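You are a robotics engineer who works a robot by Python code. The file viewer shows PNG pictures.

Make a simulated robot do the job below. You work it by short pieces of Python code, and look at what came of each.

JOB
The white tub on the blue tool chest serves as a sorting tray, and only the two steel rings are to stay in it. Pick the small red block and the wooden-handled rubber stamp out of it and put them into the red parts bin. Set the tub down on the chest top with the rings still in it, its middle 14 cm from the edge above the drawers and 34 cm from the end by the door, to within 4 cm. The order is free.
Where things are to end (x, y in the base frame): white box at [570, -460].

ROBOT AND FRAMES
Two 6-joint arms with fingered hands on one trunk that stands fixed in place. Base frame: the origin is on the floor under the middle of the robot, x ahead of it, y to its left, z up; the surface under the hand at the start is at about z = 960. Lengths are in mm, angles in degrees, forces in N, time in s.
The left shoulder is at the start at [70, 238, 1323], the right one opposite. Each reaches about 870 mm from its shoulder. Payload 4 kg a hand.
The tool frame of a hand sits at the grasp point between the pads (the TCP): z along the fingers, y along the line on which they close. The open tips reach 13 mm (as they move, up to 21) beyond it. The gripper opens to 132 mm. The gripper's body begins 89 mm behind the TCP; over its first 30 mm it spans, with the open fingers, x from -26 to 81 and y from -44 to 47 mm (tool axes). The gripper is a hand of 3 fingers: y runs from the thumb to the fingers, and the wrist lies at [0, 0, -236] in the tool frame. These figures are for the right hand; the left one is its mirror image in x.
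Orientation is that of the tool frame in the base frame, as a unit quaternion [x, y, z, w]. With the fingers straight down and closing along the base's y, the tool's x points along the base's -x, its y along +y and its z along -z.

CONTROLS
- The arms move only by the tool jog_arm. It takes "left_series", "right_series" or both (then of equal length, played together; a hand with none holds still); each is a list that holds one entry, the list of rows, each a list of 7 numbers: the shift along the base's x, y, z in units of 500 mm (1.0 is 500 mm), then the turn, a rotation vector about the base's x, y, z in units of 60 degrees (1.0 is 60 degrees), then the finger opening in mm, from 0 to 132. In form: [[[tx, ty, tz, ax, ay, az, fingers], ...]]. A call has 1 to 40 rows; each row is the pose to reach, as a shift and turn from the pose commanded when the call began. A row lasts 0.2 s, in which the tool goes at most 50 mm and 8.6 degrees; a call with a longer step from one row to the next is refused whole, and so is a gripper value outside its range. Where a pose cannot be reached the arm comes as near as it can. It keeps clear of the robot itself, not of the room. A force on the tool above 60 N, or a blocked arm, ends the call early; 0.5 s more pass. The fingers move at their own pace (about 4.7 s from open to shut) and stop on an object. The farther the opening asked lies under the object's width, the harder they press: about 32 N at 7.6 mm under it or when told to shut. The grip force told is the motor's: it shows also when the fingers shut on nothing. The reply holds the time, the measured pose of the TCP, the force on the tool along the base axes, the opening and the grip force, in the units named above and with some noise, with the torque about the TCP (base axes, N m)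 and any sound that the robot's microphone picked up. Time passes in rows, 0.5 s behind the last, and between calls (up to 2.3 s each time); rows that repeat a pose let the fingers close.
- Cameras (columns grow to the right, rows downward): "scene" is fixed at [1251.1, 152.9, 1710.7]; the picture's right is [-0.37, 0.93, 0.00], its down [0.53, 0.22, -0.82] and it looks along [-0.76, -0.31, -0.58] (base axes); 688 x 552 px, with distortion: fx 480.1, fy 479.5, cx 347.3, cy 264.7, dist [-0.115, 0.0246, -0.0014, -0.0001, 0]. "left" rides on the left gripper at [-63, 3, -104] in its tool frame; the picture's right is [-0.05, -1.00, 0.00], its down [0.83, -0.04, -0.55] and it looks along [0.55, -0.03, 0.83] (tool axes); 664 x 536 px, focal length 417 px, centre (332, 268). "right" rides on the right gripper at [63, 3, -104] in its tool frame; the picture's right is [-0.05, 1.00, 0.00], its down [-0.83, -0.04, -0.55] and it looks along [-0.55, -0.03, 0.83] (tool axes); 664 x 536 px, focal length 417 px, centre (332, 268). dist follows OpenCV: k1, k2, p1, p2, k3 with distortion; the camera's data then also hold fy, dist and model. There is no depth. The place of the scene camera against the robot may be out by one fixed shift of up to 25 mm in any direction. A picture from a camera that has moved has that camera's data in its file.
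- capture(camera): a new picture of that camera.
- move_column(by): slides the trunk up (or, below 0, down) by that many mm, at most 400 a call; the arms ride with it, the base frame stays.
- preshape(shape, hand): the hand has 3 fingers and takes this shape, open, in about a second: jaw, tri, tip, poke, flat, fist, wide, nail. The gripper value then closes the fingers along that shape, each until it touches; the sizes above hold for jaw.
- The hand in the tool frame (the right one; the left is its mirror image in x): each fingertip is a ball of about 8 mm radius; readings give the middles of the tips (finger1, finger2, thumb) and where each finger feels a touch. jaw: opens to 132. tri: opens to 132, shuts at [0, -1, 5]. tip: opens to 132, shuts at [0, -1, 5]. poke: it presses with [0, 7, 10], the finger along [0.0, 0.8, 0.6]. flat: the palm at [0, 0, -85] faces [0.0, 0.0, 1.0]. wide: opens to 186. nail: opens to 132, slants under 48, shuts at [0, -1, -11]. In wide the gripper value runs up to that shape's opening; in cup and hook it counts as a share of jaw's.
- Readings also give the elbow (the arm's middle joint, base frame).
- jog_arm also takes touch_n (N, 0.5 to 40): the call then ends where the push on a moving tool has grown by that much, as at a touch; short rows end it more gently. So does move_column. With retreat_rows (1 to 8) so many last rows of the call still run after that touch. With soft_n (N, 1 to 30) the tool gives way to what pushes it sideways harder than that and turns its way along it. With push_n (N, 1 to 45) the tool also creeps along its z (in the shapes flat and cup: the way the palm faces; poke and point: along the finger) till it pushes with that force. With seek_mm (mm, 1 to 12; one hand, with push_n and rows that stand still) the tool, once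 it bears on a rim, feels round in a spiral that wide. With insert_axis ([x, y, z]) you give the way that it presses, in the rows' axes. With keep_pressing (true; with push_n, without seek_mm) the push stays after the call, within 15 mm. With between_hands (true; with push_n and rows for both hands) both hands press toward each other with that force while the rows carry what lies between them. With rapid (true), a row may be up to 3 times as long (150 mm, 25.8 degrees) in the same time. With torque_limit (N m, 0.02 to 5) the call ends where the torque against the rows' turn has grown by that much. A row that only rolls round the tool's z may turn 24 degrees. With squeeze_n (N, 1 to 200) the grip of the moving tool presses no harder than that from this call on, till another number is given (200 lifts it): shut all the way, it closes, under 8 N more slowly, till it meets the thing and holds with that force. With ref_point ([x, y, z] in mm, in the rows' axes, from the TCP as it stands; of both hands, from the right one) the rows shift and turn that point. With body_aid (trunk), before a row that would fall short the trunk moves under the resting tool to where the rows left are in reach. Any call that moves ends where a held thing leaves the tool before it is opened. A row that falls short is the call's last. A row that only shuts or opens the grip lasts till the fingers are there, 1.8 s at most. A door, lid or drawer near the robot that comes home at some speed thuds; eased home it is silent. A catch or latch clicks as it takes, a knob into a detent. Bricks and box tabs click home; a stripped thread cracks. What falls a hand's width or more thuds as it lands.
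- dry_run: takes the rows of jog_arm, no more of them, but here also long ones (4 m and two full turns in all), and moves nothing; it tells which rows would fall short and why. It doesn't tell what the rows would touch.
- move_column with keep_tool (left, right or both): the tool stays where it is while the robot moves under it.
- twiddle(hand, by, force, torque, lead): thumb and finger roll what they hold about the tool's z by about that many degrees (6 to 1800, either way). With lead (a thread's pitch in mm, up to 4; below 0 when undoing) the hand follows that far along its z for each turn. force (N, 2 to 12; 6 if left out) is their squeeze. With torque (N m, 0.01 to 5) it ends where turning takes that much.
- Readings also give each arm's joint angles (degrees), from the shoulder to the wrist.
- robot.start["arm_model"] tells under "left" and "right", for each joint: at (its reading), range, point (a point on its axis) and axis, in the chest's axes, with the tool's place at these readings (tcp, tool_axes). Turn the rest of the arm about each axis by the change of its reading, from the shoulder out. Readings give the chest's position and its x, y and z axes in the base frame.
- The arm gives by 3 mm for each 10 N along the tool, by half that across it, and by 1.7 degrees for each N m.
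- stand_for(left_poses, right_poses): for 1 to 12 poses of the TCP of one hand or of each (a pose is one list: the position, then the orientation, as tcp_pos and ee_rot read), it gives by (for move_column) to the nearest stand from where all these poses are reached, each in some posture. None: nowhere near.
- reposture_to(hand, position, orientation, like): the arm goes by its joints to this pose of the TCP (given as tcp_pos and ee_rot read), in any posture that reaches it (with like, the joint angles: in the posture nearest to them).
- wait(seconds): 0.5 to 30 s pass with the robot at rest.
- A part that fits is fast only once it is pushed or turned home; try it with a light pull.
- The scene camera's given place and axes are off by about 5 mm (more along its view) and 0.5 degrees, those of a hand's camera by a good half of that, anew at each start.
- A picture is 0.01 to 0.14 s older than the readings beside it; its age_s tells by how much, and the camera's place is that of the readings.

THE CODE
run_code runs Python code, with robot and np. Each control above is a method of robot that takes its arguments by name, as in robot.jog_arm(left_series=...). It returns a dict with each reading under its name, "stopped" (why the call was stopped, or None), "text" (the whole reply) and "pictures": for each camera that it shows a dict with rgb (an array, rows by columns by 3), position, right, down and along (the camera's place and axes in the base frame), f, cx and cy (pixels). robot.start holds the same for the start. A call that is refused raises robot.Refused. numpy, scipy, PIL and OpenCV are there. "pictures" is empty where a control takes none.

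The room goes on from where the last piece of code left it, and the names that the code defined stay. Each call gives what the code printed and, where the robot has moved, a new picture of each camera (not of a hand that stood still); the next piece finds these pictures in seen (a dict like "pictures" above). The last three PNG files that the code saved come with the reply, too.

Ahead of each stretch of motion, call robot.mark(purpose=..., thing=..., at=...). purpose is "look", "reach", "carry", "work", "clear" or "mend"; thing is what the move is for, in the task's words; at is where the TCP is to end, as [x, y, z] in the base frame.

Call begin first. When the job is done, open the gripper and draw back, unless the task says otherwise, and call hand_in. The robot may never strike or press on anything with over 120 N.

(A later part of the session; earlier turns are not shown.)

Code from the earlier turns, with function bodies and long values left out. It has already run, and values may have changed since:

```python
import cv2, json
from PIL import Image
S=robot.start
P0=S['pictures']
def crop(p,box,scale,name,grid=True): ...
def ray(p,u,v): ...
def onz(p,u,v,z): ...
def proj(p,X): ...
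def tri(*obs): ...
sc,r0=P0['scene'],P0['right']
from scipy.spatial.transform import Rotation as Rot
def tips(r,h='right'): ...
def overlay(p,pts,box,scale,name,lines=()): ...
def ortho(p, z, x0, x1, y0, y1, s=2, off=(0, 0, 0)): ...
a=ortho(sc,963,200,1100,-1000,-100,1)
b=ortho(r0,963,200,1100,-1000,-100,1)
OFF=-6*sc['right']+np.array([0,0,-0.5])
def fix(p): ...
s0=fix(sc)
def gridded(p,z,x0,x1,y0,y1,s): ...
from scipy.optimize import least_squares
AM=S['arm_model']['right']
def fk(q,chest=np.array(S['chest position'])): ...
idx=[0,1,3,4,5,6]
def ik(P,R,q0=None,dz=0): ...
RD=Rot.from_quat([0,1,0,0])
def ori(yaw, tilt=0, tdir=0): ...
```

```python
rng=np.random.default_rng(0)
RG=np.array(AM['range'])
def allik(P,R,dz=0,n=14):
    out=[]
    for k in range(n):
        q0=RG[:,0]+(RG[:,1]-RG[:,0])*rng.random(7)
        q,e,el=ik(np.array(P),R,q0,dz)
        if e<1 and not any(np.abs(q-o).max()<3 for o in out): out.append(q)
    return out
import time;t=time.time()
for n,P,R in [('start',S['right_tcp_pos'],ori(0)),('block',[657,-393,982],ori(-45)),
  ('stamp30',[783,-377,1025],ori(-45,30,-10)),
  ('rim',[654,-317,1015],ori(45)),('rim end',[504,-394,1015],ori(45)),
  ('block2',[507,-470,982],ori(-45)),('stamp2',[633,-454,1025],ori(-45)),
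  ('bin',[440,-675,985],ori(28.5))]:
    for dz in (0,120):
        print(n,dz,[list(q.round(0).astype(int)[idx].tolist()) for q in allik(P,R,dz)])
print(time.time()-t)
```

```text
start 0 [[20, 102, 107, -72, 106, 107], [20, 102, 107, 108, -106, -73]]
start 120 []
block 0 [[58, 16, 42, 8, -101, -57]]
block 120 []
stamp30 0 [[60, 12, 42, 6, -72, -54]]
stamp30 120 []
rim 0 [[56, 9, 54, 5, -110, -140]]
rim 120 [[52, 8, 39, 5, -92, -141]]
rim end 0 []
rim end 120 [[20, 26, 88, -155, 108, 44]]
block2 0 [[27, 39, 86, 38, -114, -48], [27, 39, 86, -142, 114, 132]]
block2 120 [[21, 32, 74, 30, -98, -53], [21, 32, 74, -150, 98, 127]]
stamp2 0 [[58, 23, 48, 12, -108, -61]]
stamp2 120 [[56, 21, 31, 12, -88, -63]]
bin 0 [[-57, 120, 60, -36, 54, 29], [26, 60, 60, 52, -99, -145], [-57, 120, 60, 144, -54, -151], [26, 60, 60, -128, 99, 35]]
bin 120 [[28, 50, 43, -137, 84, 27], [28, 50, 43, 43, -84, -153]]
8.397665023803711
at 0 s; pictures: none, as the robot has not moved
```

```python
U=np.array([.7071,.7071,0]);V=np.array([.7071,-.7071,0]);Z=np.array([0,0,1.])
qA=np.array([30,35,0,70,-145,95,110.])
def show(n,P,R,dz=0,q0=qA):
    q,e,el=ik(np.array(P,float),R,q0,dz);print(n,'dz',dz,q[idx].round(0),round(e,1),el.round(0));return q
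for dz in (0,60):
  for tl,td in [(10,45),(15,45),(8,135),(12,90)]:
    show(f'block {tl} {td}',[657,-393,982],ori(-45,tl,td),dz)
    show(f'   up',[657,-393,1110],ori(-45,tl,td),dz)
  for tl,td in [(30,20),(35,20),(35,30),(40,45),(45,45)]:
    show(f'stamp {tl} {td}',[783,-377,1025],ori(-45,tl,td),dz)
  for tl,td in [(15,45),(25,45),(30,20)]:
    show(f'rim {tl} {td}',[654,-317,1015],ori(45,tl,td),dz)
    show(f'   end',[504,-394,1015],ori(45,tl,td),dz)
  for tl,td in [(10,45),(15,20),(15,-45)]:
    show(f'block2 {tl} {td}',[507,-470,982],ori(-45,tl,td),dz)
    show(f'   up',[507,-470,1110],ori(-45,tl,td),dz)
    show(f'stamp2 {tl} {td}',[633,-454,1025],ori(-45,tl,td),dz)
    show(f'   up',[633,-454,1150],ori(-45,tl,td),dz)
```

```text
block 10 45 dz 0 [  51.   20.   52. -159.  100.  124.] 0.0 [ 325. -348. 1159.]
   up dz 0 [  62.   21.   57. -160.  115.  126.] 0.0 [ 349. -352. 1209.]
block 15 45 dz 0 [  48.   22.   56. -152.   98.  125.] 0.0 [ 312. -360. 1149.]
   up dz 0 [  59.   23.   61. -152.  113.  128.] 0.0 [ 339. -365. 1198.]
block 8 135 dz 0 [  61.   18.   35. -164.  103.  121.] 22.8 [ 352. -339. 1203.]
   up dz 0 [  71.   19.   38. -164.  115.  123.] 28.6 [ 367. -344. 1255.]
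block 12 90 dz 0 [  64.   20.   29. -160.   98.  119.] 0.0 [ 355. -345. 1218.]
   up dz 0 [  72.   20.   38. -161.  114.  123.] 0.0 [ 366. -349. 1258.]
stamp 30 20 dz 0 [  69.   17.   24. -156.   69.  117.] 0.0 [ 367. -330. 1239.]
stamp 35 20 dz 0 [  61.   18.   37. -151.   70.  118.] 0.0 [ 351. -338. 1200.]
stamp 35 30 dz 0 [  73.   19.   14. -146.   66.  110.] 0.0 [ 369. -342. 1261.]
stamp 40 45 dz 0 [  73.   22.   11. -135.   69.  105.] 20.2 [ 364. -356. 1265.]
stamp 45 45 dz 0 [  72.   23.   11. -129.   68.  102.] 17.7 [ 361. -362. 1258.]
rim 15 45 dz 0 [  47.   15.   68. -156.  106.   43.] 0.0 [ 316. -322. 1132.]
   end dz 0 [  19.   45.  102. -122.  105.   58.] 0.0 [ 171. -464. 1117.]
rim 25 45 dz 0 [  41.   20.   75. -144.   99.   45.] 0.0 [ 290. -349. 1115.]
   end dz 0 [   9.   56.  104. -107.   85.   59.] 0.0 [ 128. -505. 1153.]
rim 30 20 dz 0 [  32.   19.   88. -151.   92.   47.] 0.0 [ 257. -344. 1083.]
   end dz 0 [  -4.   67.  115. -114.   66.   68.] 0.0 [  93. -533. 1197.]
block2 10 45 dz 0 [  20.   47.   89. -126.  102.  136.] 0.0 [ 174. -473. 1129.]
   up dz 0 [  32.   53.   94. -117.  115.  142.] 8.7 [ 197. -495. 1176.]
stamp2 10 45 dz 0 [  52.   28.   56. -153.  105.  121.] 0.0 [ 314. -388. 1174.]
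   up dz 0 [  69.   27.   49. -158.  115.  120.] 14.5 [ 347. -385. 1247.]
block2 15 20 dz 0 [  12.   53.   96. -122.   91.  141.] 0.0 [ 140. -494. 1141.]
   up dz 0 [  26.   58.  100. -114.  106.  146.] 0.0 [ 172. -511. 1186.]
stamp2 15 20 dz 0 [  45.   30.   67. -149.  102.  125.] 0.0 [ 287. -400. 1147.]
   up dz 0 [  58.   31.   68. -151.  115.  126.] 3.2 [ 321. -401. 1204.]
block2 15 -45 dz 0 [  16.   41.  101. -149.  105.  139.] 0.0 [ 168. -447. 1098.]
   up dz 0 [  26.   52.  107. -134.  115.  144.] 19.1 [ 186. -489. 1157.]
stamp2 15 -45 dz 0 [  42.   26.   75. -164.  105.  125.] 21.8 [ 286. -379. 1129.]
   up dz 0 [  54.   28.   75. -164.  115.  123.] 32.6 [ 319. -386. 1181.]
block 10 45 dz 60 [  50.   19.   45. -159.   91.  122.] 0.0 [ 321. -342. 1210.]
   up dz 60 [  56.   21.   57. -159.  108.  126.] 0.0 [ 336. -351. 1241.]
block 15 45 dz 60 [  46.   21.   49. -153.   89.  122.] 0.0 [ 308. -353. 1199.]
   up dz 60 [  53.   23.   60. -152.  106.  127.] 0.0 [ 325. -364. 1231.]
block 8 135 dz 60 [  60.   18.   28. -164.   93.  120.] 26.5 [ 349. -335. 1255.]
   up dz 60 [  65.   19.   41. -164.  112.  123.] 22.9 [ 358. -342. 1281.]
block 12 90 dz 60 [  68.   19.   11. -162.   84.  115.] 3.9 [ 364. -340. 1298.]
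   up dz 60 [  67.   20.   37. -160.  108.  122.] 0.0 [ 359. -349. 1291.]
stamp 30 20 dz 60 [  70.   16.   11. -154.   58.  112.] 6.1 [ 370. -327. 1306.]
stamp 35 20 dz 60 [  62.   17.   23. -149.   59.  112.] 0.0 [ 356. -333. 1268.]
stamp 35 30 dz 60 [  69.   19.   11. -143.   58.  106.] 10.3 [ 365. -339. 1300.]
stamp 40 45 dz 60 [  68.   21.   11. -133.   64.  102.] 31.2 [ 359. -353. 1296.]
stamp 45 45 dz 60 [  66.   22.   11. -126.   63.   98.] 29.8 [ 354. -358. 1290.]
rim 15 45 dz 60 [  43.   15.   64. -157.   98.   41.] 0.0 [ 304. -319. 1176.]
   end dz 60 [  14.   41.   99. -127.   98.   53.] 0.0 [ 156. -449. 1156.]
rim 25 45 dz 60 [  37.   19.   70. -145.   92.   42.] 0.0 [ 278. -343. 1159.]
   end dz 60 [   6.   50.  100. -114.   82.   53.] 0.0 [ 121. -484. 1182.]
rim 30 20 dz 60 [  28.   18.   84. -152.   84.   44.] 0.0 [ 240. -337. 1128.]
   end dz 60 [  -5.   56.  111. -122.   66.   62.] 0.0 [  84. -503. 1201.]
block2 10 45 dz 60 [  17.   43.   84. -130.   96.  132.] 0.0 [ 168. -457. 1167.]
   up dz 60 [  27.   50.   92. -122.  110.  140.] 0.0 [ 190. -484. 1212.]
stamp2 10 45 dz 60 [  49.   27.   51. -153.   98.  120.] 0.0 [ 306. -382. 1218.]
   up dz 60 [  58.   28.   57. -154.  113.  122.] 0.0 [ 327. -390. 1261.]
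block2 15 20 dz 60 [   9.   48.   91. -127.   86.  136.] 0.0 [ 135. -474. 1174.]
   up dz 60 [  18.   58.   99. -116.   98.  144.] 0.0 [ 153. -508. 1229.]
stamp2 15 20 dz 60 [  41.   29.   63. -149.   94.  123.] 0.0 [ 276. -393. 1190.]
   up dz 60 [  51.   31.   69. -149.  109.  126.] 0.0 [ 303. -403. 1233.]
block2 15 -45 dz 60 [  12.   37.   96. -154.   97.  136.] 0.0 [ 155. -430. 1138.]
   up dz 60 [  23.   44.  104. -144.  114.  140.] 0.0 [ 190. -460. 1182.]
stamp2 15 -45 dz 60 [  38.   25.   71. -164.   97.  125.] 23.5 [ 272. -375. 1172.]
   up dz 60 [  48.   27.   77. -164.  112.  124.] 23.2 [ 303. -383. 1214.]
at 0 s; pictures: none, as the robot has not moved
```

```python
def totool(r,p,u,v,x,h='right'):
    R=Rot.from_quat(r[h+'_ee_rot']);o,d=ray(p,u,v)
    o=R.inv().apply(o-np.array(r[h+'_tcp_pos']));d=R.inv().apply(d)
    return o+d*(x-o[0])/d[0]
for uv in [(52,272),(27,351)]: print(totool(S,r0,*uv,11))
print(totool(S,r0,638,203,23))
print(totool(S,P0['left'],617,259,-11,'left'),totool(S,P0['left'],640,337,-11,'left'))
for uv in [(583,195),(571.5,207.5),(602,177),(646.5,208),(646.5,224.5),(638,185)]: print(uv,totool(S,s0,*uv,-11 if uv[0]<620 else -23,'left'))
print([proj(r0,t) for t in tips(S)])
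def rrect(c,yaw,a,b,r,z,n=6):
    u=np.array([np.cos(np.radians(yaw)),np.sin(np.radians(yaw)),0]);v=np.array([u[1],-u[0],0]);L=[]
    for k,(su,sv) in enumerate([(1,1),(-1,1),(-1,-1),(1,-1)]):
        for t in np.linspace(0,np.pi/2,n)+k*np.pi/2:
            L.append(np.array([c[0],c[1],z])+u*(su*(a-r)+r*np.cos(t))+v*(sv*(b-r)+r*np.sin(t)))
    return L+[L[0]]
def tubl(c,yaw): return [rrect(c,yaw,150,100,20,1060),rrect(c,yaw,139,89,10,1060),rrect(c,yaw,135,85,12,960)]
overlay(r0,[],(280,250,580,510),4,'a.png',tubl((717,-378),45))
overlay(s0,[],(120,260,290,440),6,'b.png',tubl((721,-387),45))
```

```text
[ 11.   -65.04 -19.94]
[ 11.   -54.63 -46.55]
[ 23.    66.13 -22.28]
[-11.   -70.89 -14.06] [-11.   -58.54 -43.11]
(583, 195) [-11.   -59.71 -44.53]
(571.5, 207.5) [-11.   -73.99 -13.82]
(602, 177) [-11.   -35.72 -87.53]
(646.5, 208) [-23.    56.23 -47.17]
(646.5, 224.5) [-23.    67.07 -13.71]
(638, 185) [-23.    27.79 -89.1 ]
[array([593.49, 196.76]), array([570.2 , 267.33]), array([ 78.2 , 257.99])]
at 0 s; pictures: a.png, b.png
```

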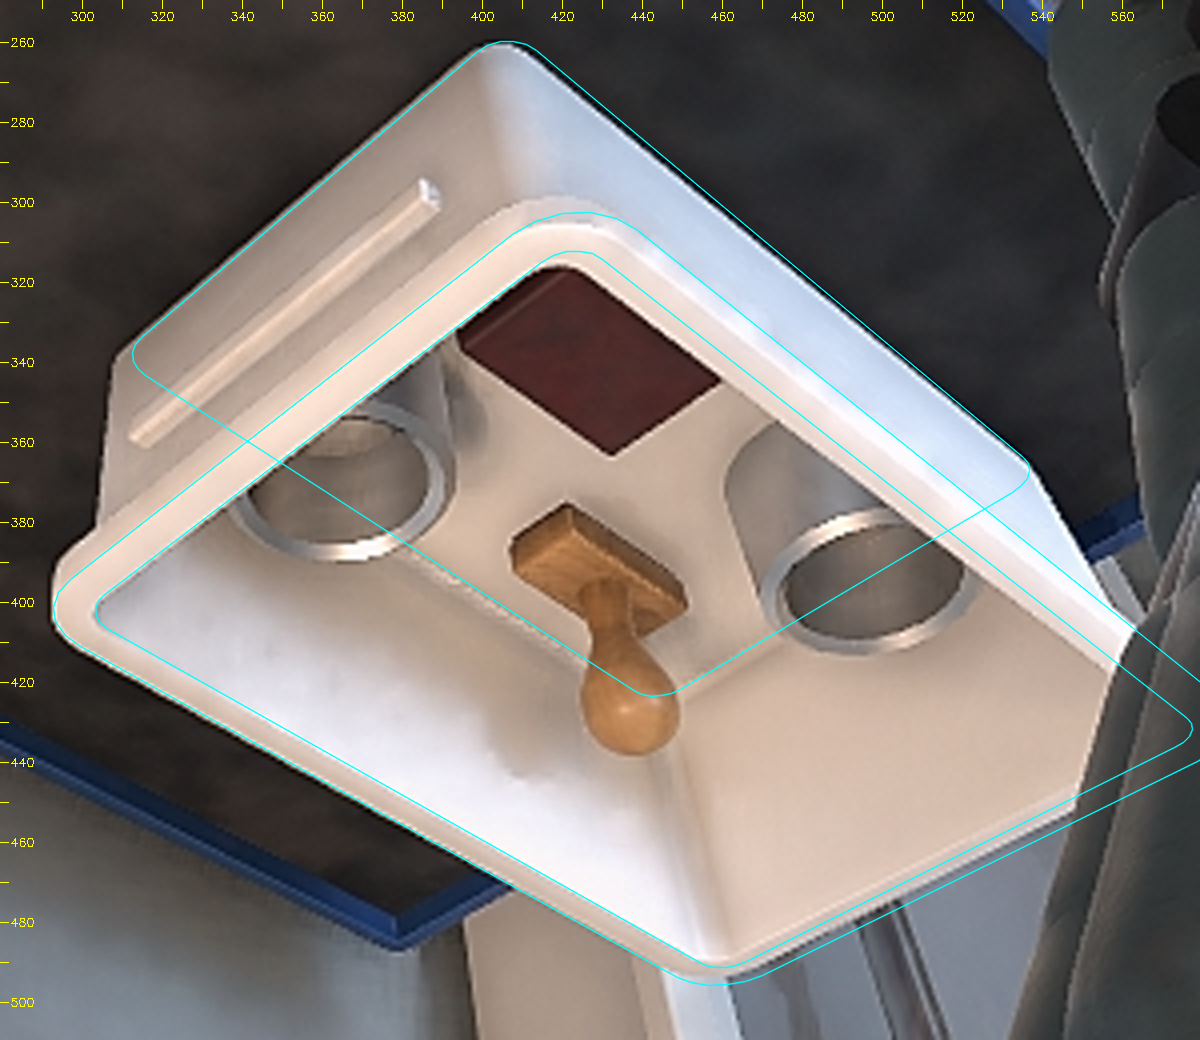

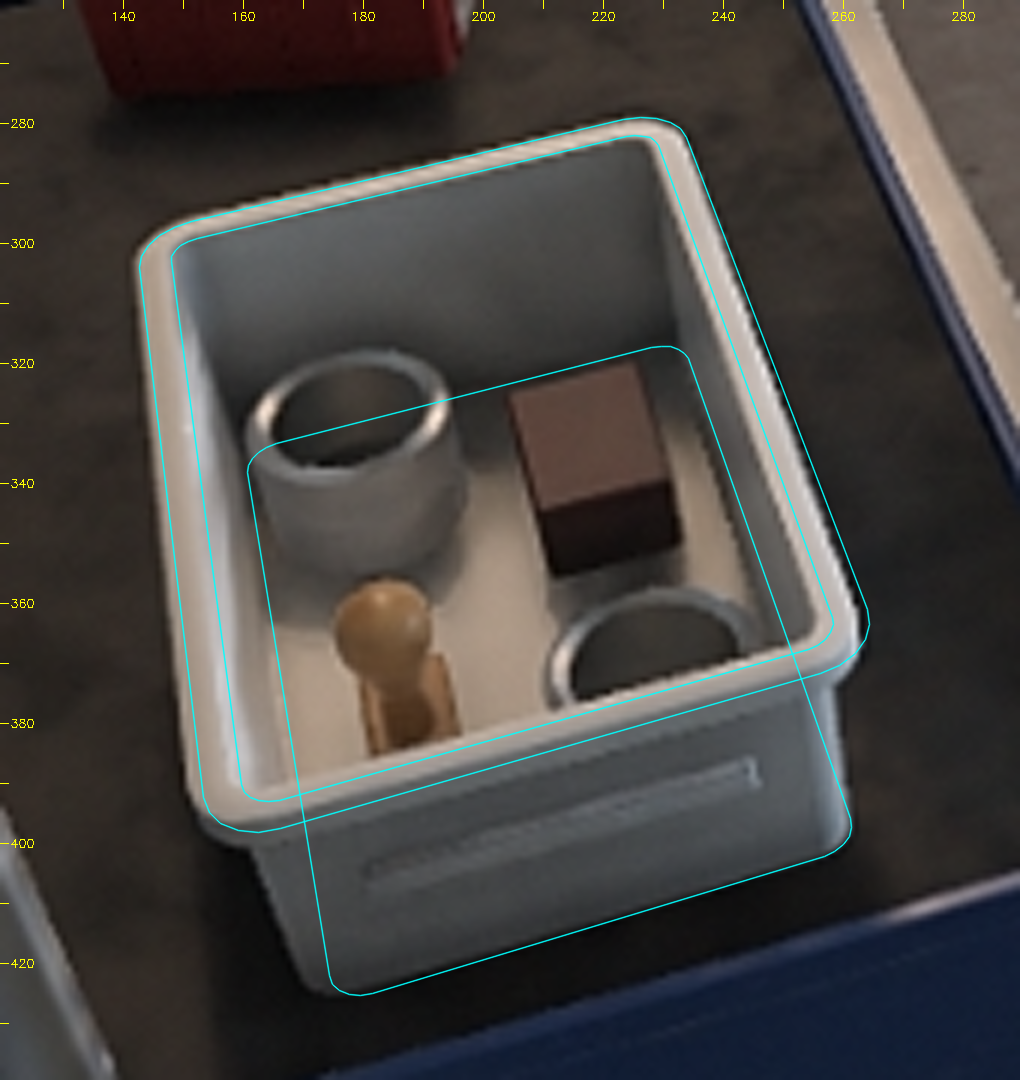

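```python
qB=np.array([40,20,0,60,15,-100,-50.])
C0=np.array([718,-382,0.]);CT=np.array([570,-460,0.])
G0=C0-88*V+Z*992;GT=CT-88*V+Z*992
poses=[('pre',G0+Z*110,ori(-135,10,-45)),('grasp',G0,ori(-135,17,-45)),('lift',G0+40*Z,ori(-135,22,-45)),('over',GT+40*Z,ori(-135,22,-45)),('set',GT,ori(-135,17,-45)),('out',GT+95*Z,ori(-135,0,-45)),
('blockup',[507,-470,1100],ori(-45)),('block',[507,-470,985],ori(-45)),('stamp',[633,-454,1030],ori(-45)),('stampup',[633,-454,1145],ori(-45)),
('binb',[460,-710,985],ori(28.5)),('binb up',[460,-710,1090],ori(28.5)),('bins',[425,-648,1030],ori(-61.5)),('bins up',[425,-648,1140],ori(-61.5)),('bins back',[470,-730,1030],ori(-61.5))]
for dz in (0,90,140,170):
    for n,P,R in poses: show(n,P,R,dz,qB)
    print()
```

```text
pre dz 0 [  58.    6.   65.   -3. -115.   38.] 14.1 [ 357. -274. 1180.]
grasp dz 0 [  43.    4.   73.   -8. -103.   40.] 0.0 [ 310. -262. 1108.]
lift dz 0 [  43.    3.   79.  -13. -106.   38.] 0.0 [ 310. -253. 1108.]
over dz 0 [  18.   29.  115.   15. -115.   49.] 9.1 [ 186. -392. 1065.]
set dz 0 [  18.   27.  109.   16. -114.   48.] 0.0 [ 186. -383. 1060.]
out dz 0 [  24.   49.  106.   58. -115.   61.] 58.3 [ 184. -478. 1141.]
blockup dz 0 [  27.   54.   97.   59. -115.  -37.] 43.2 [ 185. -496. 1169.]
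block dz 0 [  27.   39.   86.   38. -114.  -47.] 0.0 [ 211. -439. 1114.]
stamp dz 0 [  59.   23.   48.   12. -108.  -61.] 0.0 [ 338. -363. 1195.]
stampup dz 0 [  75.   22.   38.    6. -115.  -64.] 13.5 [ 365. -359. 1277.]
binb dz 0 [  45.   54.   38.   35.  -96. -158.] 0.0 [ 227. -496. 1210.]
binb up dz 0 [  55.   56.   44.   31. -110. -158.] 0.0 [ 233. -504. 1244.]
bins dz 0 [  16.   69.   74.   66. -100.  -44.] 0.0 [ 131. -538. 1223.]
bins up dz 0 [  31.   71.   75.   64. -115.  -44.] 3.5 [ 149. -541. 1251.]
bins back dz 0 [ 66.  52.  21.  19. -95. -76.] 0.0 [ 264. -490. 1269.]

pre dz 90 [  49.    6.   67.   -2. -108.   40.] 0.0 [ 330. -274. 1225.]
grasp dz 90 [ 38.   4.  64.  -8. -90.  42.] 0.0 [ 293. -260. 1180.]
lift dz 90 [ 37.   3.  73. -13. -93.  41.] 0.0 [ 286. -252. 1174.]
over dz 90 [  11.   23.  109.    8. -103.   47.] 0.0 [ 154. -364. 1129.]
set dz 90 [  11.   23.  102.   11. -100.   46.] 0.0 [ 155. -362. 1128.]
out dz 90 [  23.   34.   97.   38. -115.   50.] 25.4 [ 202. -417. 1180.]
blockup dz 90 [  27.   41.   89.   41. -115.  -46.] 8.7 [ 208. -449. 1213.]
block dz 90 [  22.   34.   79.   32. -102.  -52.] 0.0 [ 197. -418. 1178.]
stamp dz 90 [ 55.  22.  39.  12. -95. -62.] 0.0 [ 332. -356. 1266.]
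stampup dz 90 [  61.   23.   49.   12. -111.  -61.] 0.0 [ 342. -364. 1294.]
binb dz 90 [  56.   48.   11.   25.  -77. -167.] 2.0 [ 266. -475. 1316.]
binb up dz 90 [  46.   54.   40.   35.  -99. -158.] 0.0 [ 226. -498. 1304.]
bins dz 90 [ 13.  61.  68.  59. -92. -48.] 0.0 [ 136. -519. 1270.]
bins up dz 90 [  18.   71.   74.   66. -102.  -44.] 0.0 [ 132. -540. 1320.]
bins back dz 90 [ 61.  49.  11.  21. -81. -77.] 9.4 [ 268. -481. 1340.]

pre dz 140 [  45.    6.   63.   -2. -101.   40.] 0.0 [ 319. -272. 1261.]
grasp dz 140 [ 38.   4.  56.  -9. -81.  43.] 0.0 [ 290. -258. 1228.]
lift dz 140 [ 35.   2.  67. -13. -86.  43.] 0.0 [ 278. -251. 1217.]
over dz 140 [  7.  21. 103.   5. -95.  46.] 0.0 [ 139. -351. 1169.]
set dz 140 [  9.  20.  95.   8. -92.  45.] 0.0 [ 146. -349. 1170.]
out dz 140 [  23.   28.   92.   28. -115.   46.] 0.0 [ 210. -388. 1215.]
blockup dz 140 [  25.   38.   85.   36. -111.  -48.] 0.0 [ 205. -434. 1246.]
block dz 140 [ 21.  31.  72.  29. -95. -54.] 0.0 [ 197. -404. 1218.]
stamp dz 140 [ 57.  20.  25.  11. -84. -64.] 0.0 [ 340. -350. 1326.]
stampup dz 140 [  57.   23.   46.   13. -105.  -61.] 0.0 [ 335. -362. 1327.]
binb dz 140 [  50.   46.   11.   29.  -71. -166.] 15.5 [ 261. -468. 1343.]
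binb up dz 140 [  45.   52.   33.   33.  -91. -160.] 0.0 [ 234. -489. 1345.]
bins dz 140 [ 15.  56.  62.  53. -88. -52.] 0.0 [ 145. -503. 1296.]
bins up dz 140 [ 15.  67.  72.  64. -97. -45.] 0.0 [ 131. -533. 1350.]
bins back dz 140 [ 55.  48.  11.  26. -75. -77.] 19.9 [ 264. -476. 1366.]

pre dz 170 [ 44.   6.  60.  -2. -97.  41.] 0.0 [ 314. -271. 1285.]
grasp dz 170 [ 38.   3.  49.  -9. -75.  45.] 0.0 [ 293. -257. 1261.]
lift dz 170 [ 34.   2.  62. -13. -81.  44.] 0.0 [ 276. -250. 1245.]
over dz 170 [  6.  19. 100.   4. -90.  46.] 0.0 [ 133. -343. 1195.]
set dz 170 [  8.  19.  91.   7. -87.  45.] 0.0 [ 143. -341. 1196.]
out dz 170 [  21.   27.   89.   27. -111.   45.] 0.0 [ 203. -382. 1237.]
blockup dz 170 [  23.   36.   82.   35. -107.  -50.] 0.0 [ 201. -427. 1267.]
block dz 170 [ 21.  29.  67.  27. -91. -56.] 0.0 [ 200. -395. 1243.]
stamp dz 170 [ 62.  20.  11.   9. -74. -65.] 3.9 [ 352. -346. 1379.]
stampup dz 170 [  56.   22.   44.   13. -101.  -61.] 0.0 [ 332. -359. 1350.]
binb dz 170 [  47.   45.   11.   31.  -68. -166.] 25.1 [ 257. -464. 1360.]
binb up dz 170 [  49.   50.   24.   30.  -85. -163.] 0.0 [ 246. -482. 1378.]
bins dz 170 [ 16.  52.  57.  50. -85. -54.] 0.0 [ 153. -492. 1313.]
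bins up dz 170 [ 14.  64.  70.  62. -95. -46.] 0.0 [ 133. -527. 1365.]
bins back dz 170 [ 52.  47.  11.  28. -72. -77.] 27.7 [ 261. -472. 1382.]
at 0 s; pictures: none, as the robot has not moved
```

```python
DZ=100
CH=np.array(S['chest position'])+[0,0,DZ]
AX=np.array([AM['axis'][i] for i in idx]);AX/=np.linalg.norm(AX,axis=1)[:,None];PT=np.array([AM['point'][i] for i in idx])
def fkv(Q,ch=None):
    ch=CH if ch is None else ch
    n=len(Q);R=np.tile(np.eye(3),(n,1,1));t=np.zeros((n,3));pts=[]
    for i in range(6):
        pts.append(R@PT[i]+t+ch)
        Ri=Rot.from_rotvec(np.radians(Q[:,i]-AM['at'][idx[i]])[:,None]*AX[i]).as_matrix()
        t=t+np.einsum('nij,nj->ni',R,PT[i]-Ri@PT[i]);R=R@Ri
    return R@np.array(AM['tcp'])+t+ch,R@np.array(AM['tool_axes']).T,np.stack(pts,1)
qs=show('start',S['right_tcp_pos'],ori(0),DZ,AM['at'])[idx]
PRE=C0-88*V-12*V+Z*1105
plans={}
for yaw,q7 in((-135,40),(45,-140)):
    qe=show('pre',PRE,ori(yaw,12,-45),DZ,[45,6,0,65,0,-100,q7])[idx]
    N=24
    def res(x):
        Q=np.vstack([qs,x.reshape(-1,6),qe]);p,R,_=fkv(Q);r=Rot.from_matrix(R)
        return np.r_[np.diff(p,axis=0).ravel()*1.0,np.degrees((r[1:]*r[:-1].inv()).as_rotvec()).ravel()*1.0,np.diff(Q,axis=0).ravel()*.9]
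    x0=np.linspace(qs,qe,N+1)[1:-1].ravel()
    s=least_squares(res,x0,bounds=(np.tile(RG[idx,0]+3,N-1),np.tile(RG[idx,1]-3,N-1)),max_nfev=40)
    Q=np.vstack([qs,s.x.reshape(-1,6),qe]);p,R,pts=fkv(Q);r=Rot.from_matrix(R)
    print(yaw,'len',np.linalg.norm(np.diff(p,axis=0),axis=1).sum(),'rot',np.degrees((r[1:]*r[:-1].inv()).magnitude()).sum())
    for k in range(0,N+1,2): print(Q[k].round(0),p[k].round(0),R[k][:,2],pts[k,2].round(0),pts[k,4].round(0))
    plans[yaw]=Q
```

```text
start dz 100 [ 12.  90. 109. -86. 104. 110.] 23.7 [ 100. -558. 1429.]
pre dz 100 [  45.    5.   72.   -5. -108.   40.] 0.0 [ 318. -266. 1219.]
-135 len 349.09613081268856 rot 211.10144593238851
[ 12.  90. 109. -86. 104. 110.] [ 389. -484. 1259.] [-0.05 -0.01 -1.  ] [ 100. -558. 1429.] [ 400. -481. 1495.]
[  7.  92. 102. -75.  92. 107.] [ 418. -468. 1243.] [ 0.03  0.22 -0.98] [  99. -558. 1435.] [ 411. -520. 1473.]
[  1.  92.  96. -64.  81. 104.] [ 446. -453. 1226.] [ 0.12  0.42 -0.9 ] [ 100. -558. 1434.] [ 417. -553. 1439.]
[ -6.  91.  92. -52.  70.  99.] [ 474. -437. 1210.] [ 0.25  0.58 -0.77] [ 101. -558. 1425.] [ 416. -575. 1393.]
[-12.  88.  91. -39.  58.  94.] [ 502. -422. 1194.] [ 0.4   0.68 -0.61] [  98. -558. 1407.] [ 406. -583. 1338.]
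[-18.  83.  93. -26.  43.  87.] [ 528. -408. 1178.] [ 0.59  0.69 -0.42] [  87. -556. 1377.] [ 388. -570. 1278.]
[-21.  74.  99. -14.  26.  78.] [ 551. -394. 1164.] [ 0.79  0.56 -0.25] [  68. -546. 1332.] [ 365. -527. 1223.]
[-20.  60. 108.  -4.   3.  67.] [ 568. -382. 1153.] [ 0.94  0.31 -0.16] [  44. -516. 1262.] [ 347. -455. 1189.]
[-14.  43. 115.   3. -22.  55.] [ 584. -371. 1143.] [ 0.98  0.05 -0.21] [  44. -454. 1186.] [ 353. -383. 1192.]
[ -3.  28. 117.   6. -48.  47.] [ 601. -357. 1132.] [ 0.91 -0.1  -0.4 ] [  87. -389. 1139.] [ 386. -334. 1227.]
[ 12.  17. 112.   5. -75.  42.] [ 619. -343. 1122.] [ 0.75 -0.15 -0.64] [ 162. -333. 1129.] [ 442. -306. 1274.]
[ 28.  10.  97.   1. -96.  40.] [ 635. -327. 1113.] [ 0.48 -0.16 -0.86] [ 246. -292. 1158.] [ 521. -290. 1316.]
[  45.    5.   72.   -5. -108.   40.] [ 647. -311. 1105.] [ 0.15 -0.15 -0.98] [ 318. -266. 1219.] [ 613. -277. 1336.]
pre dz 100 [  45.    5.   72.   -5. -108. -140.] 0.0 [ 318. -266. 1219.]
45 len 349.47814362126496 rot 204.32248809464755
[ 12.  90. 109. -86. 104. 110.] [ 389. -484. 1259.] [-0.05 -0.01 -1.  ] [ 100. -558. 1429.] [ 400. -481. 1495.]
[  6.  93. 104. -76.  91.  94.] [ 419. -469. 1242.] [ 0.04  0.17 -0.98] [  99. -558. 1442.] [ 410. -510. 1475.]
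[ -0.  95.  99. -66.  78.  76.] [ 448. -454. 1226.] [ 0.13  0.35 -0.93] [ 101. -557. 1448.] [ 417. -537. 1445.]
[ -8.  95.  95. -54.  66.  57.] [ 477. -439. 1209.] [ 0.25  0.5  -0.83] [ 104. -557. 1446.] [ 418. -558. 1404.]
[-15.  93.  94. -41.  53.  37.] [ 505. -425. 1192.] [ 0.4   0.61 -0.69] [ 104. -558. 1433.] [ 411. -568. 1354.]
[-21.  89.  95. -27.  39.  15.] [ 531. -410. 1176.] [ 0.58  0.63 -0.51] [  97. -558. 1407.] [ 394. -560. 1297.]
[-24.  81. 101. -12.  21. -10.] [ 552. -397. 1162.] [ 0.78  0.53 -0.33] [  77. -554. 1363.] [ 368. -522. 1241.]
[-22.  65. 111.   0.  -2. -38.] [ 565. -385. 1153.] [ 0.93  0.29 -0.23] [  49. -529. 1287.] [ 346. -454. 1206.]
[-14.  47. 117.  10. -26. -65.] [ 580. -373. 1143.] [ 0.96  0.07 -0.28] [  48. -473. 1204.] [ 353. -389. 1209.]
[ -2.  33. 117.  15. -52. -89.] [ 598. -358. 1133.] [ 0.88 -0.05 -0.46] [  92. -412. 1153.] [ 389. -348. 1242.]
[  13.   21.  111.   13.  -77. -108.] [ 617. -343. 1122.] [ 0.72 -0.09 -0.69] [ 166. -354. 1138.] [ 446. -323. 1284.]
[  29.   12.   96.    6.  -97. -125.] [ 633. -327. 1113.] [ 0.47 -0.11 -0.88] [ 249. -304. 1163.] [ 523. -303. 1320.]
[  45.    5.   72.   -5. -108. -140.] [ 647. -311. 1105.] [ 0.15 -0.15 -0.98] [ 318. -266. 1219.] [ 613. -276. 1336.]
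at 0 s; pictures: none, as the robot has not moved
```

```python
CH=np.array(S['chest position'],float)
qs=np.array(AM['at'])[idx]
PRE=C0-95*V-4*U+Z*1102;RPRE=ori(45,18,-30)
qe=show('pre',PRE,RPRE,0,[45,6,0,65,0,-100,-140])[idx]
N=24
def res(x):
    Q=np.vstack([qs,x.reshape(-1,6),qe]);p,R,_=fkv(Q);r=Rot.from_matrix(R)
    return np.r_[np.diff(p,axis=0).ravel()*1.0,np.degrees((r[1:]*r[:-1].inv()).as_rotvec()).ravel()*1.3,np.diff(Q,axis=0).ravel()*.8]
s=least_squares(res,np.linspace(qs,qe,N+1)[1:-1].ravel(),bounds=(np.tile(RG[idx,0]+2,N-1),np.tile(RG[idx,1]-2,N-1)),max_nfev=60)
Q=np.vstack([qs,s.x.reshape(-1,6),qe]);p,R,pts=fkv(Q);r=Rot.from_matrix(R)
from scipy.interpolate import CubicSpline
cum=np.r_[0,np.cumsum(np.degrees((r[1:]*r[:-1].inv()).magnitude()))];print(cum[-1])
def ease(n,ramp=3):
    w=np.ones(n)
    for i in range(min(ramp,n//2)): w[i]=w[-1-i]=(i+1)/(ramp+1)
    return np.cumsum(w)/w.sum()
n=int(np.ceil(cum[-1]/8.0))+3
Qr=CubicSpline(cum/cum[-1],Q)(ease(n));p,R,pts=fkv(Qr);r=Rot.from_matrix(R)
cmd={'p':np.array(S['right_tcp_pos'],float),'R':Rot.from_quat(S['right_ee_rot']),'g':132.}
def mkrows(L):
    return [[*((np.array(P)-cmd['p'])/500).tolist(),*(np.degrees((Rr*cmd['R'].inv()).as_rotvec())/60).tolist(),float(g)] for P,Rr,g in L]
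L1=[(p[k],r[k],max(44,132-88*(k+1)/(n-5))) for k in range(n)]
for k in range(n): print(Qr[k].round(0),p[k].round(0),R[k][:,2],pts[k,2].round(0),pts[k,4].round(0))
print(robot.dry_run(right_series=[mkrows(L1)])['text'])
```

```text
pre dz 0 [  49.    6.   82.   -4. -115. -141.] 4.8 [ 331. -273. 1137.]
187.57146018465605
[ 21. 101. 107. -72. 105. 106.] [ 375. -485. 1254.] [ 0.01  0.02 -1.  ] [  76. -552. 1393.] [ 371. -490. 1490.]
[ 19. 102. 106. -71. 102. 102.] [ 385. -481. 1249.] [ 0.04  0.06 -1.  ] [  77. -551. 1395.] [ 376. -495. 1485.]
[ 16. 103. 104. -68.  97.  97.] [ 400. -474. 1242.] [ 0.07  0.12 -0.99] [  80. -550. 1399.] [ 383. -502. 1476.]
[ 13. 103. 102. -64.  90.  89.] [ 420. -465. 1232.] [ 0.12  0.2  -0.97] [  84. -549. 1402.] [ 393. -513. 1462.]
[  9. 104. 100. -60.  84.  80.] [ 440. -456. 1223.] [ 0.16  0.28 -0.95] [  88. -548. 1404.] [ 401. -523. 1446.]
[  5. 104.  98. -55.  77.  71.] [ 460. -447. 1213.] [ 0.21  0.36 -0.91] [  94. -548. 1405.] [ 410. -533. 1427.]
[  1. 104.  97. -50.  71.  62.] [ 479. -438. 1203.] [ 0.27  0.44 -0.86] [ 100. -548. 1403.] [ 416. -542. 1406.]
[ -3. 104.  95. -44.  64.  52.] [ 498. -429. 1193.] [ 0.32  0.51 -0.8 ] [ 105. -548. 1400.] [ 421. -549. 1382.]
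[ -7. 104.  94. -38.  58.  42.] [ 516. -421. 1183.] [ 0.39  0.57 -0.73] [ 110. -549. 1394.] [ 424. -554. 1355.]
[-11. 103.  94. -31.  51.  31.] [ 533. -412. 1174.] [ 0.46  0.61 -0.65] [ 113. -550. 1386.] [ 425. -556. 1326.]
[-15. 101.  95. -23.  44.  19.] [ 549. -404. 1165.] [ 0.54  0.63 -0.56] [ 115. -552. 1375.] [ 422. -554. 1296.]
[-17.  99.  97. -15.  36.   7.] [ 563. -396. 1156.] [ 0.62  0.63 -0.46] [ 114. -554. 1362.] [ 416. -545. 1266.]
[-19.  96. 100.  -7.  27.  -5.] [ 575. -389. 1149.] [ 0.71  0.6  -0.38] [ 110. -556. 1345.] [ 407. -529. 1238.]
[-20.  92. 105.   2.  17. -19.] [ 584. -382. 1143.] [ 0.79  0.52 -0.3 ] [ 103. -558. 1324.] [ 396. -506. 1215.]
[-19.  87. 110.  10.   5. -33.] [ 589. -377. 1138.] [ 0.87  0.42 -0.26] [  93. -558. 1296.] [ 384. -477. 1200.]
[-16.  78. 116.  18.  -9. -49.] [ 591. -372. 1134.] [ 0.92  0.3  -0.24] [  81. -551. 1251.] [ 373. -443. 1192.]
[ -9.  64. 120.  26. -27. -69.] [ 596. -367. 1129.] [ 0.95  0.17 -0.28] [  80. -526. 1181.] [ 373. -407. 1195.]
[  1.  51. 121.  30. -46. -86.] [ 605. -359. 1124.] [ 0.92  0.09 -0.37] [ 103. -488. 1123.] [ 387. -380. 1212.]
[  9.  42. 120.  30. -62. -97.] [ 613. -353. 1119.] [ 0.88  0.04 -0.48] [ 137. -451. 1091.] [ 406. -363. 1232.]
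[  16.   34.  117.   27.  -76. -107.] [ 621. -347. 1115.] [ 0.81  0.01 -0.58] [ 175. -415. 1075.] [ 429. -349. 1252.]
[  23.   27.  113.   23.  -87. -114.] [ 628. -341. 1111.] [ 0.74 -0.01 -0.68] [ 212. -382. 1072.] [ 454. -338. 1271.]
[  30.   21.  108.   18.  -97. -121.] [ 634. -336. 1108.] [ 0.65 -0.04 -0.76] [ 245. -351. 1077.] [ 481. -326. 1288.]
[  36.   16.  102.   12. -104. -128.] [ 640. -331. 1106.] [ 0.55 -0.07 -0.83] [ 275. -325. 1090.] [ 510. -315. 1302.]
[  41.   12.   95.    6. -110. -134.] [ 645. -326. 1103.] [ 0.44 -0.1  -0.89] [ 300. -302. 1106.] [ 540. -302. 1314.]
[  45.    9.   89.    1. -113. -138.] [ 648. -322. 1101.] [ 0.36 -0.13 -0.92] [ 317. -287. 1121.] [ 563. -292. 1320.]
[  48.    7.   85.   -2. -114. -140.] [ 650. -319. 1100.] [ 0.3  -0.15 -0.94] [ 326. -278. 1131.] [ 579. -285. 1323.]
[  49.    6.   82.   -4. -115. -141.] [ 651. -318. 1100.] [ 0.27 -0.16 -0.95] [ 331. -273. 1137.] [ 587. -281. 1324.]
right hand would fall short: row 15, 16 (row 15: the arm can't take that pose from this posture; short by 3.0 mm and 4.0 degrees; another posture of the arm reaches the last pose; with body_aid the robot looks for a place from which the rows are in reach)
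right fingertips at the last pose, as now bent (base frame): [[593.0, -276.0, 1072.0], [610.0, -259.0, 1074.0], [700.0, -369.0, 1119.0]]
at 0 s; pictures: scene
```

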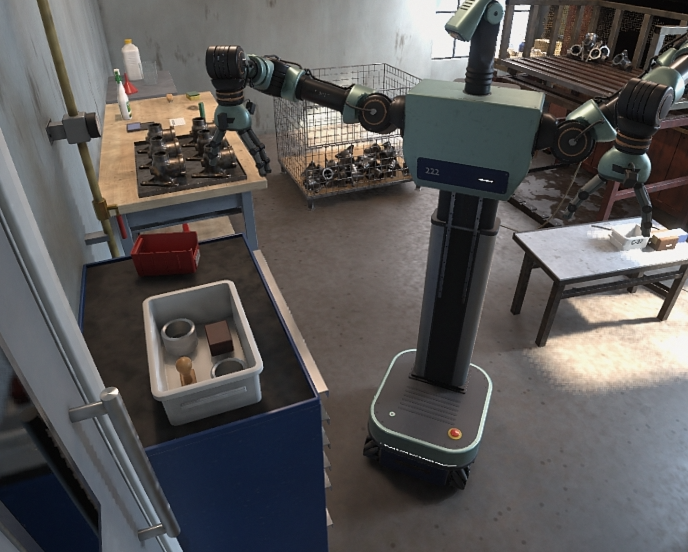

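```python
def lin(qa,qb,pr=True):
    Q=np.linspace(qa,qb,13);p,R,pts=fkv(Q)
    d=p[-1]-p[0];t=np.clip((p-p[0])@d/(d@d),0,1);dev=np.linalg.norm(p-p[0]-t[:,None]*d,axis=1)
    print('len',np.linalg.norm(np.diff(p,axis=0),axis=1).sum().round(),'dev',dev.max().round(),'zmin',p[:,2].min().round())
    if pr:
        for k in range(0,13,2): print('  ',Q[k].round(0),p[k].round(0),R[k][:,2],pts[k,2].round(0))
lin(qs,qe)
for k in (16,17,18,19,20,22): print(k,Qr[k].round(0));lin(qs,Qr[k],k==18)
```

```text
len 1127.0 dev 367.0 zmin 1100.0
   [ 21. 101. 107. -73. 107. 108.] [ 370. -488. 1256.] [ 0. -0. -1.] [  76. -552. 1391.]
   [ 26.  85. 103. -61.  70.  66.] [ 519. -377. 1311.] [ 0.55  0.58 -0.6 ] [ 109. -557. 1312.]
   [ 31.  70.  99. -50.  33.  25.] [ 606. -378. 1457.] [0.78 0.59 0.2 ] [ 154. -538. 1242.]
   [ 35.  54.  95. -38.  -4. -17.] [ 649. -498. 1514.] [0.78 0.   0.62] [ 205. -496. 1185.]
   [ 40.  38.  91. -27. -41. -58.] [ 690. -589. 1402.] [ 0.76 -0.59  0.28] [ 256. -435. 1148.]
   [  44.   22.   87.  -15.  -78. -100.] [ 710. -519. 1212.] [ 0.66 -0.6  -0.45] [ 300. -359. 1132.]
   [  49.    6.   82.   -4. -115. -141.] [ 651. -318. 1100.] [ 0.27 -0.16 -0.95] [ 331. -273. 1137.]
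16 [ -9.  64. 120.  26. -27. -69.]
len 601.0 dev 210.0 zmin 1129.0
17 [  1.  51. 121.  30. -46. -86.]
len 697.0 dev 242.0 zmin 1124.0
18 [  9.  42. 120.  30. -62. -97.]
len 778.0 dev 267.0 zmin 1119.0
   [ 21. 101. 107. -73. 107. 108.] [ 370. -488. 1256.] [ 0. -0. -1.] [  76. -552. 1391.]
   [ 19.  91. 110. -56.  79.  74.] [ 451. -347. 1255.] [ 0.27  0.57 -0.78] [  97. -558. 1339.]
   [ 17.  81. 112. -39.  51.  39.] [ 508. -264. 1333.] [ 0.45  0.86 -0.23] [ 114. -554. 1285.]
   [ 15.  71. 114. -22.  23.   5.] [ 563. -280. 1405.] [0.65 0.71 0.27] [ 126. -541. 1232.]
   [ 13.  62. 116.  -4.  -5. -29.] [ 618. -351. 1389.] [0.87 0.3  0.38] [ 134. -519. 1181.]
   [ 11.  52. 118.  13. -34. -63.] [ 647. -392. 1272.] [1.   0.01 0.04] [ 138. -489. 1133.]
   [  9.  42. 120.  30. -62. -97.] [ 613. -353. 1119.] [ 0.88  0.04 -0.48] [ 137. -451. 1091.]
19 [  16.   34.  117.   27.  -76. -107.]
len 851.0 dev 288.0 zmin 1115.0
20 [  23.   27.  113.   23.  -87. -114.]
len 916.0 dev 307.0 zmin 1111.0
22 [  36.   16.  102.   12. -104. -128.]
len 1026.0 dev 337.0 zmin 1106.0
at 0 s; pictures: none, as the robot has not moved
```

```python
PRE=C0-95*V-4*U+Z*1100;RPRE=ori(45,20,-25)
qe=show('pre',PRE,RPRE,0,[45,6,0,65,0,-100,-140])[idx]
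def design(W,wr=1.3,N=20):
    W=np.array(W)
    def res(x):
        Q=np.vstack([qs,x.reshape(-1,6),qe]);p,R,_=fkv(Q);r=Rot.from_matrix(R)
        return np.r_[np.diff(p,axis=0).ravel(),np.degrees((r[1:]*r[:-1].inv()).as_rotvec()).ravel()*wr,(np.diff(Q,axis=0)*W).ravel()]
    lo,hi=np.tile(RG[idx,0]+1,N-1),np.tile(RG[idx,1]-1,N-1)
    s=least_squares(res,np.clip(np.linspace(qs,qe,N+1)[1:-1].ravel(),lo+.01,hi-.01),bounds=(lo,hi),max_nfev=50)
    Q=np.vstack([qs,s.x.reshape(-1,6),qe]);p,R,pts=fkv(Q);r=Rot.from_matrix(R)
    cum=np.r_[0,np.cumsum(np.degrees((r[1:]*r[:-1].inv()).magnitude()))]
    n=int(np.ceil(cum[-1]/8.0))+3
    Qr=CubicSpline(cum/cum[-1],Q)(ease(n));p,R,pts=fkv(Qr);r=Rot.from_matrix(R)
    return Qr,[(p[k],r[k],max(44,132-88*(k+1)/(n-5))) for k in range(n)]
var={}
for nm,W in dict(a=[1,2.5,1,1,1,.7],b=[2,4,1,1.5,1,.7],c=[1.5,1.5,1,2,1,.7]).items():
    Qr,L=design(W);var[nm]=(Qr,L)
    print(nm,len(L),np.linalg.norm(np.diff([l[0] for l in L],axis=0),axis=1).sum().round())
    for k in range(2,len(L),3): print('  ',k+1,Qr[k].round(0),L[k][0].round(0))
    print(robot.dry_run(right_series=[mkrows(L)])['text'])
```

```text
pre dz 0 [  47.    7.   86.   -2. -115. -141.] 0.0 [ 324. -277. 1128.]
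a 30 362.0
   3 [ 19.  99. 104. -70. 100.  98.] [ 399. -475. 1243.]
   6 [ 12.  95.  97. -61.  85.  77.] [ 455. -451. 1216.]
   9 [  4.  90.  92. -49.  69.  52.] [ 507. -428. 1189.]
   12 [ -5.  83.  92. -33.  50.  24.] [ 552. -406. 1165.]
   15 [-12.  74. 100. -15.  25.  -8.] [ 584. -386. 1145.]
   18 [-11.  59. 114.   5.  -8. -48.] [ 601. -371. 1131.]
   21 [  4.  40. 120.  20. -50. -89.] [ 619. -354. 1119.]
   24 [  22.   24.  114.   18.  -85. -114.] [ 634. -339. 1109.]
   27 [  39.   12.   97.    6. -108. -133.] [ 644. -325. 1103.]
   30 [  47.    7.   86.   -2. -115. -141.] [ 648. -318. 1100.]
right hand would fall short: row 9, 10, 11, 12, 13, 14, 15, 16, 17, 18, 19, 20, 21, 22, 26, 27, 28, 29, 30 (row 9: the arm can't take that pose from this posture; short by 19.0 mm and 8.0 degrees; another posture of the arm reaches the last pose; with body_aid the robot looks for a place from which the rows are in reach)
right fingertips at the last pose, as now bent (base frame): [[591.0, -276.0, 1071.0], [607.0, -258.0, 1073.0], [696.0, -369.0, 1121.0]]
b 33 370.0
   3 [ 20.  98. 103. -70. 102.  99.] [ 397. -477. 1245.]
   6 [ 16.  92.  95. -62.  90.  79.] [ 449. -457. 1223.]
   9 [ 10.  85.  89. -51.  77.  57.] [ 500. -437. 1200.]
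   12 [  4.  77.  87. -39.  62.  33.] [ 545. -418. 1179.]
   15 [ -3.  68.  91. -26.  42.   5.] [ 584. -399. 1160.]
   18 [ -7.  57. 102. -12.  14. -26.] [ 610. -384. 1146.]
   21 [ -4.  44. 115.   3. -21. -63.] [ 623. -372. 1135.]
   24 [  9.  30. 119.  11. -57. -94.] [ 634. -357. 1123.]
   27 [  25.   19.  112.   11.  -87. -116.] [ 642. -342. 1112.]
   30 [  40.   11.   97.    3. -108. -133.] [ 647. -326. 1104.]
   33 [  47.    7.   86.   -2. -115. -141.] [ 648. -318. 1100.]
every row is in reach
right fingertips at the last pose, as now bent (base frame): [[591.0, -276.0, 1071.0], [607.0, -258.0, 1073.0], [696.0, -369.0, 1121.0]]
c 31 367.0
   3 [ 18. 101. 104. -69.  98.  97.] [ 399. -476. 1244.]
   6 [  9. 100.  97. -58.  81.  74.] [ 458. -453. 1218.]
   9 [  1.  96.  94. -47.  64.  48.] [ 514. -430. 1192.]
   12 [ -7.  88.  95. -34.  44.  20.] [ 561. -409. 1167.]
   15 [-11.  76. 102. -21.  20. -10.] [ 593. -392. 1148.]
   18 [-11.  57. 113. -10.  -9. -46.] [ 606. -380. 1135.]
   21 [  1.  32. 121.   0. -44. -88.] [ 619. -364. 1123.]
   24 [  18.   18.  117.    2.  -78. -114.] [ 634. -347. 1113.]
   27 [  34.   11.  104.    0. -102. -130.] [ 643. -331. 1105.]
   30 [  46.    7.   88.   -2. -114. -140.] [ 648. -319. 1101.]
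right hand would fall short: row 11, 12, 13, 14, 15, 16, 17, 18, 19, 20, 21, 22, 23, 24, 25, 26, 27, 28, 29, 30, 31 (row 11: the arm can't take that pose from this posture; short by 16.0 mm and 7.0 degrees; another posture of the arm reaches the last pose; with body_aid the robot looks for a place from which the rows are in reach)
right fingertips at the last pose, as now bent (base frame): [[591.0, -276.0, 1071.0], [607.0, -258.0, 1073.0], [696.0, -369.0, 1121.0]]
at 0 s; pictures: scene
```

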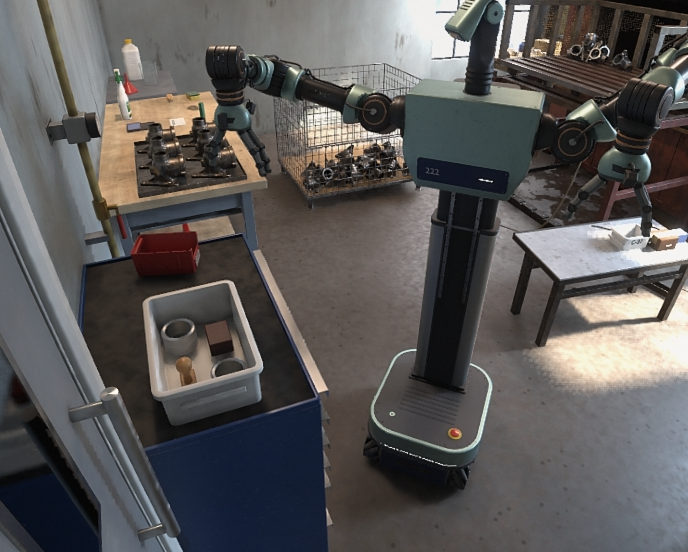

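```python
last={'r':S}
def brief(r):
    print('t',r['time'],'stop',r['stopped'],'pos',r['right_tcp_pos'],'F',r['right_ft_force'],'T',r['right_wrist_torque'],'w',r['right_grip_width'],'gf',r['right_finger_force'],'q',r['right_joint angles'],'chest',r['chest position'])
def go(L,**kw):
    r=robot.jog_arm(right_series=[mkrows(L)],**kw);last['r']=r
    if r['stopped']:
        cmd.update(p=np.array(r['right_tcp_pos'],float),R=Rot.from_quat(r['right_ee_rot']));print(r['text'])
    else:
        cmd.update(p=np.array(L[-1][0],float),R=L[-1][1],g=L[-1][2]);brief(r)
        print('  err',(np.array(r['right_tcp_pos'])-cmd['p']).round(1),np.degrees((Rot.from_quat(r['right_ee_rot'])*cmd['R'].inv()).as_rotvec()).round(1))
    return r
def dry(L):
    t=robot.dry_run(right_series=[mkrows(L)])['text'];print(t.split('\n')[0]);return t.startswith('every row')
Qr,L=var['b']
def handpts(P,R,g):
    h=g/2+18
    return R.apply([[81,20,-92],[81,-20,-92],[22,h,10],[-22,h,10],[0,-h,10],[0,0,21],[28,47,-90],[28,-47,-90]])+P
print('lowest',[int(handpts(*l)[:,2].min()) for l in L])
assert min(handpts(*l)[:,2].min() for l in L)>1066
robot.mark(purpose='reach',thing='white tub',at=(C0-88*V-4*U+Z*995).round().tolist())
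r=go(L[:15])
if abs(r['right_joint angles'][1]-Qr[14][1])<15 and dry(L[15:]):
    r=go(L[15:])
print(r['text'])
```

```text
lowest [1233, 1229, 1223, 1210, 1198, 1187, 1179, 1171, 1166, 1162, 1155, 1135, 1116, 1099, 1085, 1074, 1063, 1056, 1052, 1052, 1054, 1060, 1068, 1078, 1077, 1074, 1072, 1072, 1071, 1072, 1073, 1074, 1075]
Traceback (most recent call last):
  File "code14", line 20, in <module>
    assert min(handpts(*l)[:,2].min() for l in L)>1066
           ^^^^^^^^^^^^^^^^^^^^^^^^^^^^^^^^^^^^^^^^^^^
AssertionError
at 0 s; pictures: none, as the robot has not moved
```

```python
def tubdist(X,c):
    X=np.atleast_2d(X)-c
    d=np.stack([np.abs(X@U)-150,np.abs(X@V)-100,X[:,2]-1060],1)
    return np.linalg.norm(np.maximum(d,0),axis=1)
print([int(tubdist(handpts(*l),C0).min()) for l in L])
n=len(L)
for bump in (25,15):
    Lb=[(l[0]+Z*bump*np.exp(-((k-20)/6.5)**2),l[1],l[2]) for k,l in enumerate(L)]
    print(bump,[int(tubdist(handpts(*l),C0).min()) for l in Lb]);dry(Lb)
```

```text
[237, 235, 225, 206, 188, 171, 148, 129, 114, 104, 100, 98, 97, 83, 61, 39, 22, 17, 11, 8, 11, 21, 27, 21, 17, 15, 15, 17, 21, 25, 22, 21, 20]
25 [237, 235, 225, 206, 188, 171, 148, 129, 115, 106, 102, 102, 102, 87, 66, 46, 30, 24, 23, 25, 31, 41, 50, 42, 34, 29, 25, 23, 24, 27, 25, 22, 21]
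right hand would fall short: row 20, 21, 22, 23, 24 (row 20: the arm can't take that pose from this posture; short by 6.0 mm and 9.0 degrees; another posture of the arm reaches the last pose; with body_aid the robot looks for a place from which the rows are in reach)
15 [237, 235, 225, 206, 188, 171, 148, 129, 114, 105, 101, 100, 100, 86, 64, 42, 26, 20, 16, 16, 22, 32, 41, 34, 28, 23, 21, 21, 23, 26, 24, 21, 20]
right hand would fall short: row 20, 21, 22, 23, 24, 25 (row 20: the arm can't take that pose from this posture; short by 5.0 mm and 7.0 degrees; another posture of the arm reaches the last pose; with body_aid the robot looks for a place from which the rows are in reach)
at 0 s; pictures: scene
```

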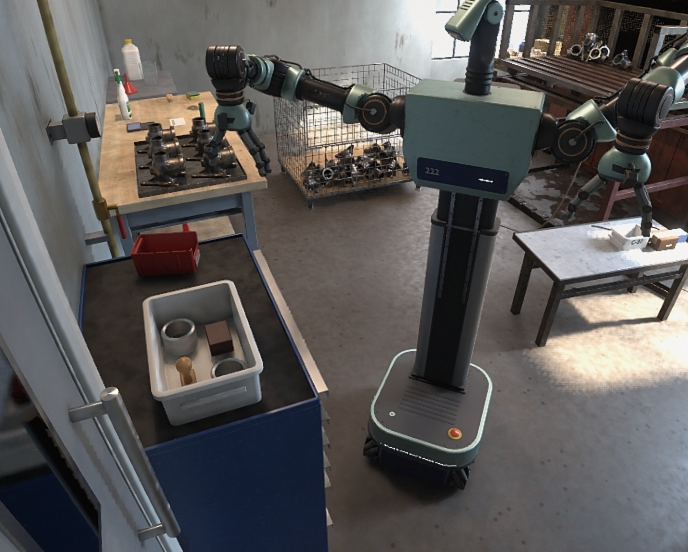

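```python
Qr,L=var['b'];n=len(L)
k=np.arange(1,n+1)
bump=np.where(k<=20,np.sin(np.pi/2*k/20)**2,np.cos(np.pi/2*(k-20)/(n-20))**2)
Q2=Qr.copy();Q2[:,0]+=7*bump
p,R,pts=fkv(Q2);rr=Rot.from_matrix(R)
Lb=[(p[i],rr[i],L[i][2]) for i in range(n)]
print(np.degrees((rr[1:]*rr[:-1].inv()).magnitude()).round(1),p[:,2].round())
print([int(tubdist(handpts(*l),C0).min()) for l in Lb]);dry(Lb)
```

```text
[3.9 5.9 7.9 8.  8.  8.1 8.2 8.2 8.2 8.3 8.3 8.3 8.2 8.1 8.  8.  7.9 7.8
 7.8 7.8 8.  8.2 8.3 8.5 8.5 8.6 8.5 8.5 8.4 6.3 4.2 2. ] [1255. 1252. 1247. 1242. 1237. 1232. 1228. 1225. 1223. 1220. 1219. 1217.
 1216. 1215. 1215. 1214. 1213. 1211. 1209. 1207. 1203. 1196. 1188. 1178.
 1167. 1155. 1143. 1132. 1122. 1113. 1106. 1102. 1100.]
[238, 235, 226, 208, 192, 177, 158, 144, 136, 133, 136, 141, 124, 102, 82, 66, 57, 52, 50, 51, 54, 60, 66, 73, 64, 53, 42, 34, 29, 28, 26, 22, 20]
every row is in reach
at 0 s; pictures: scene
```

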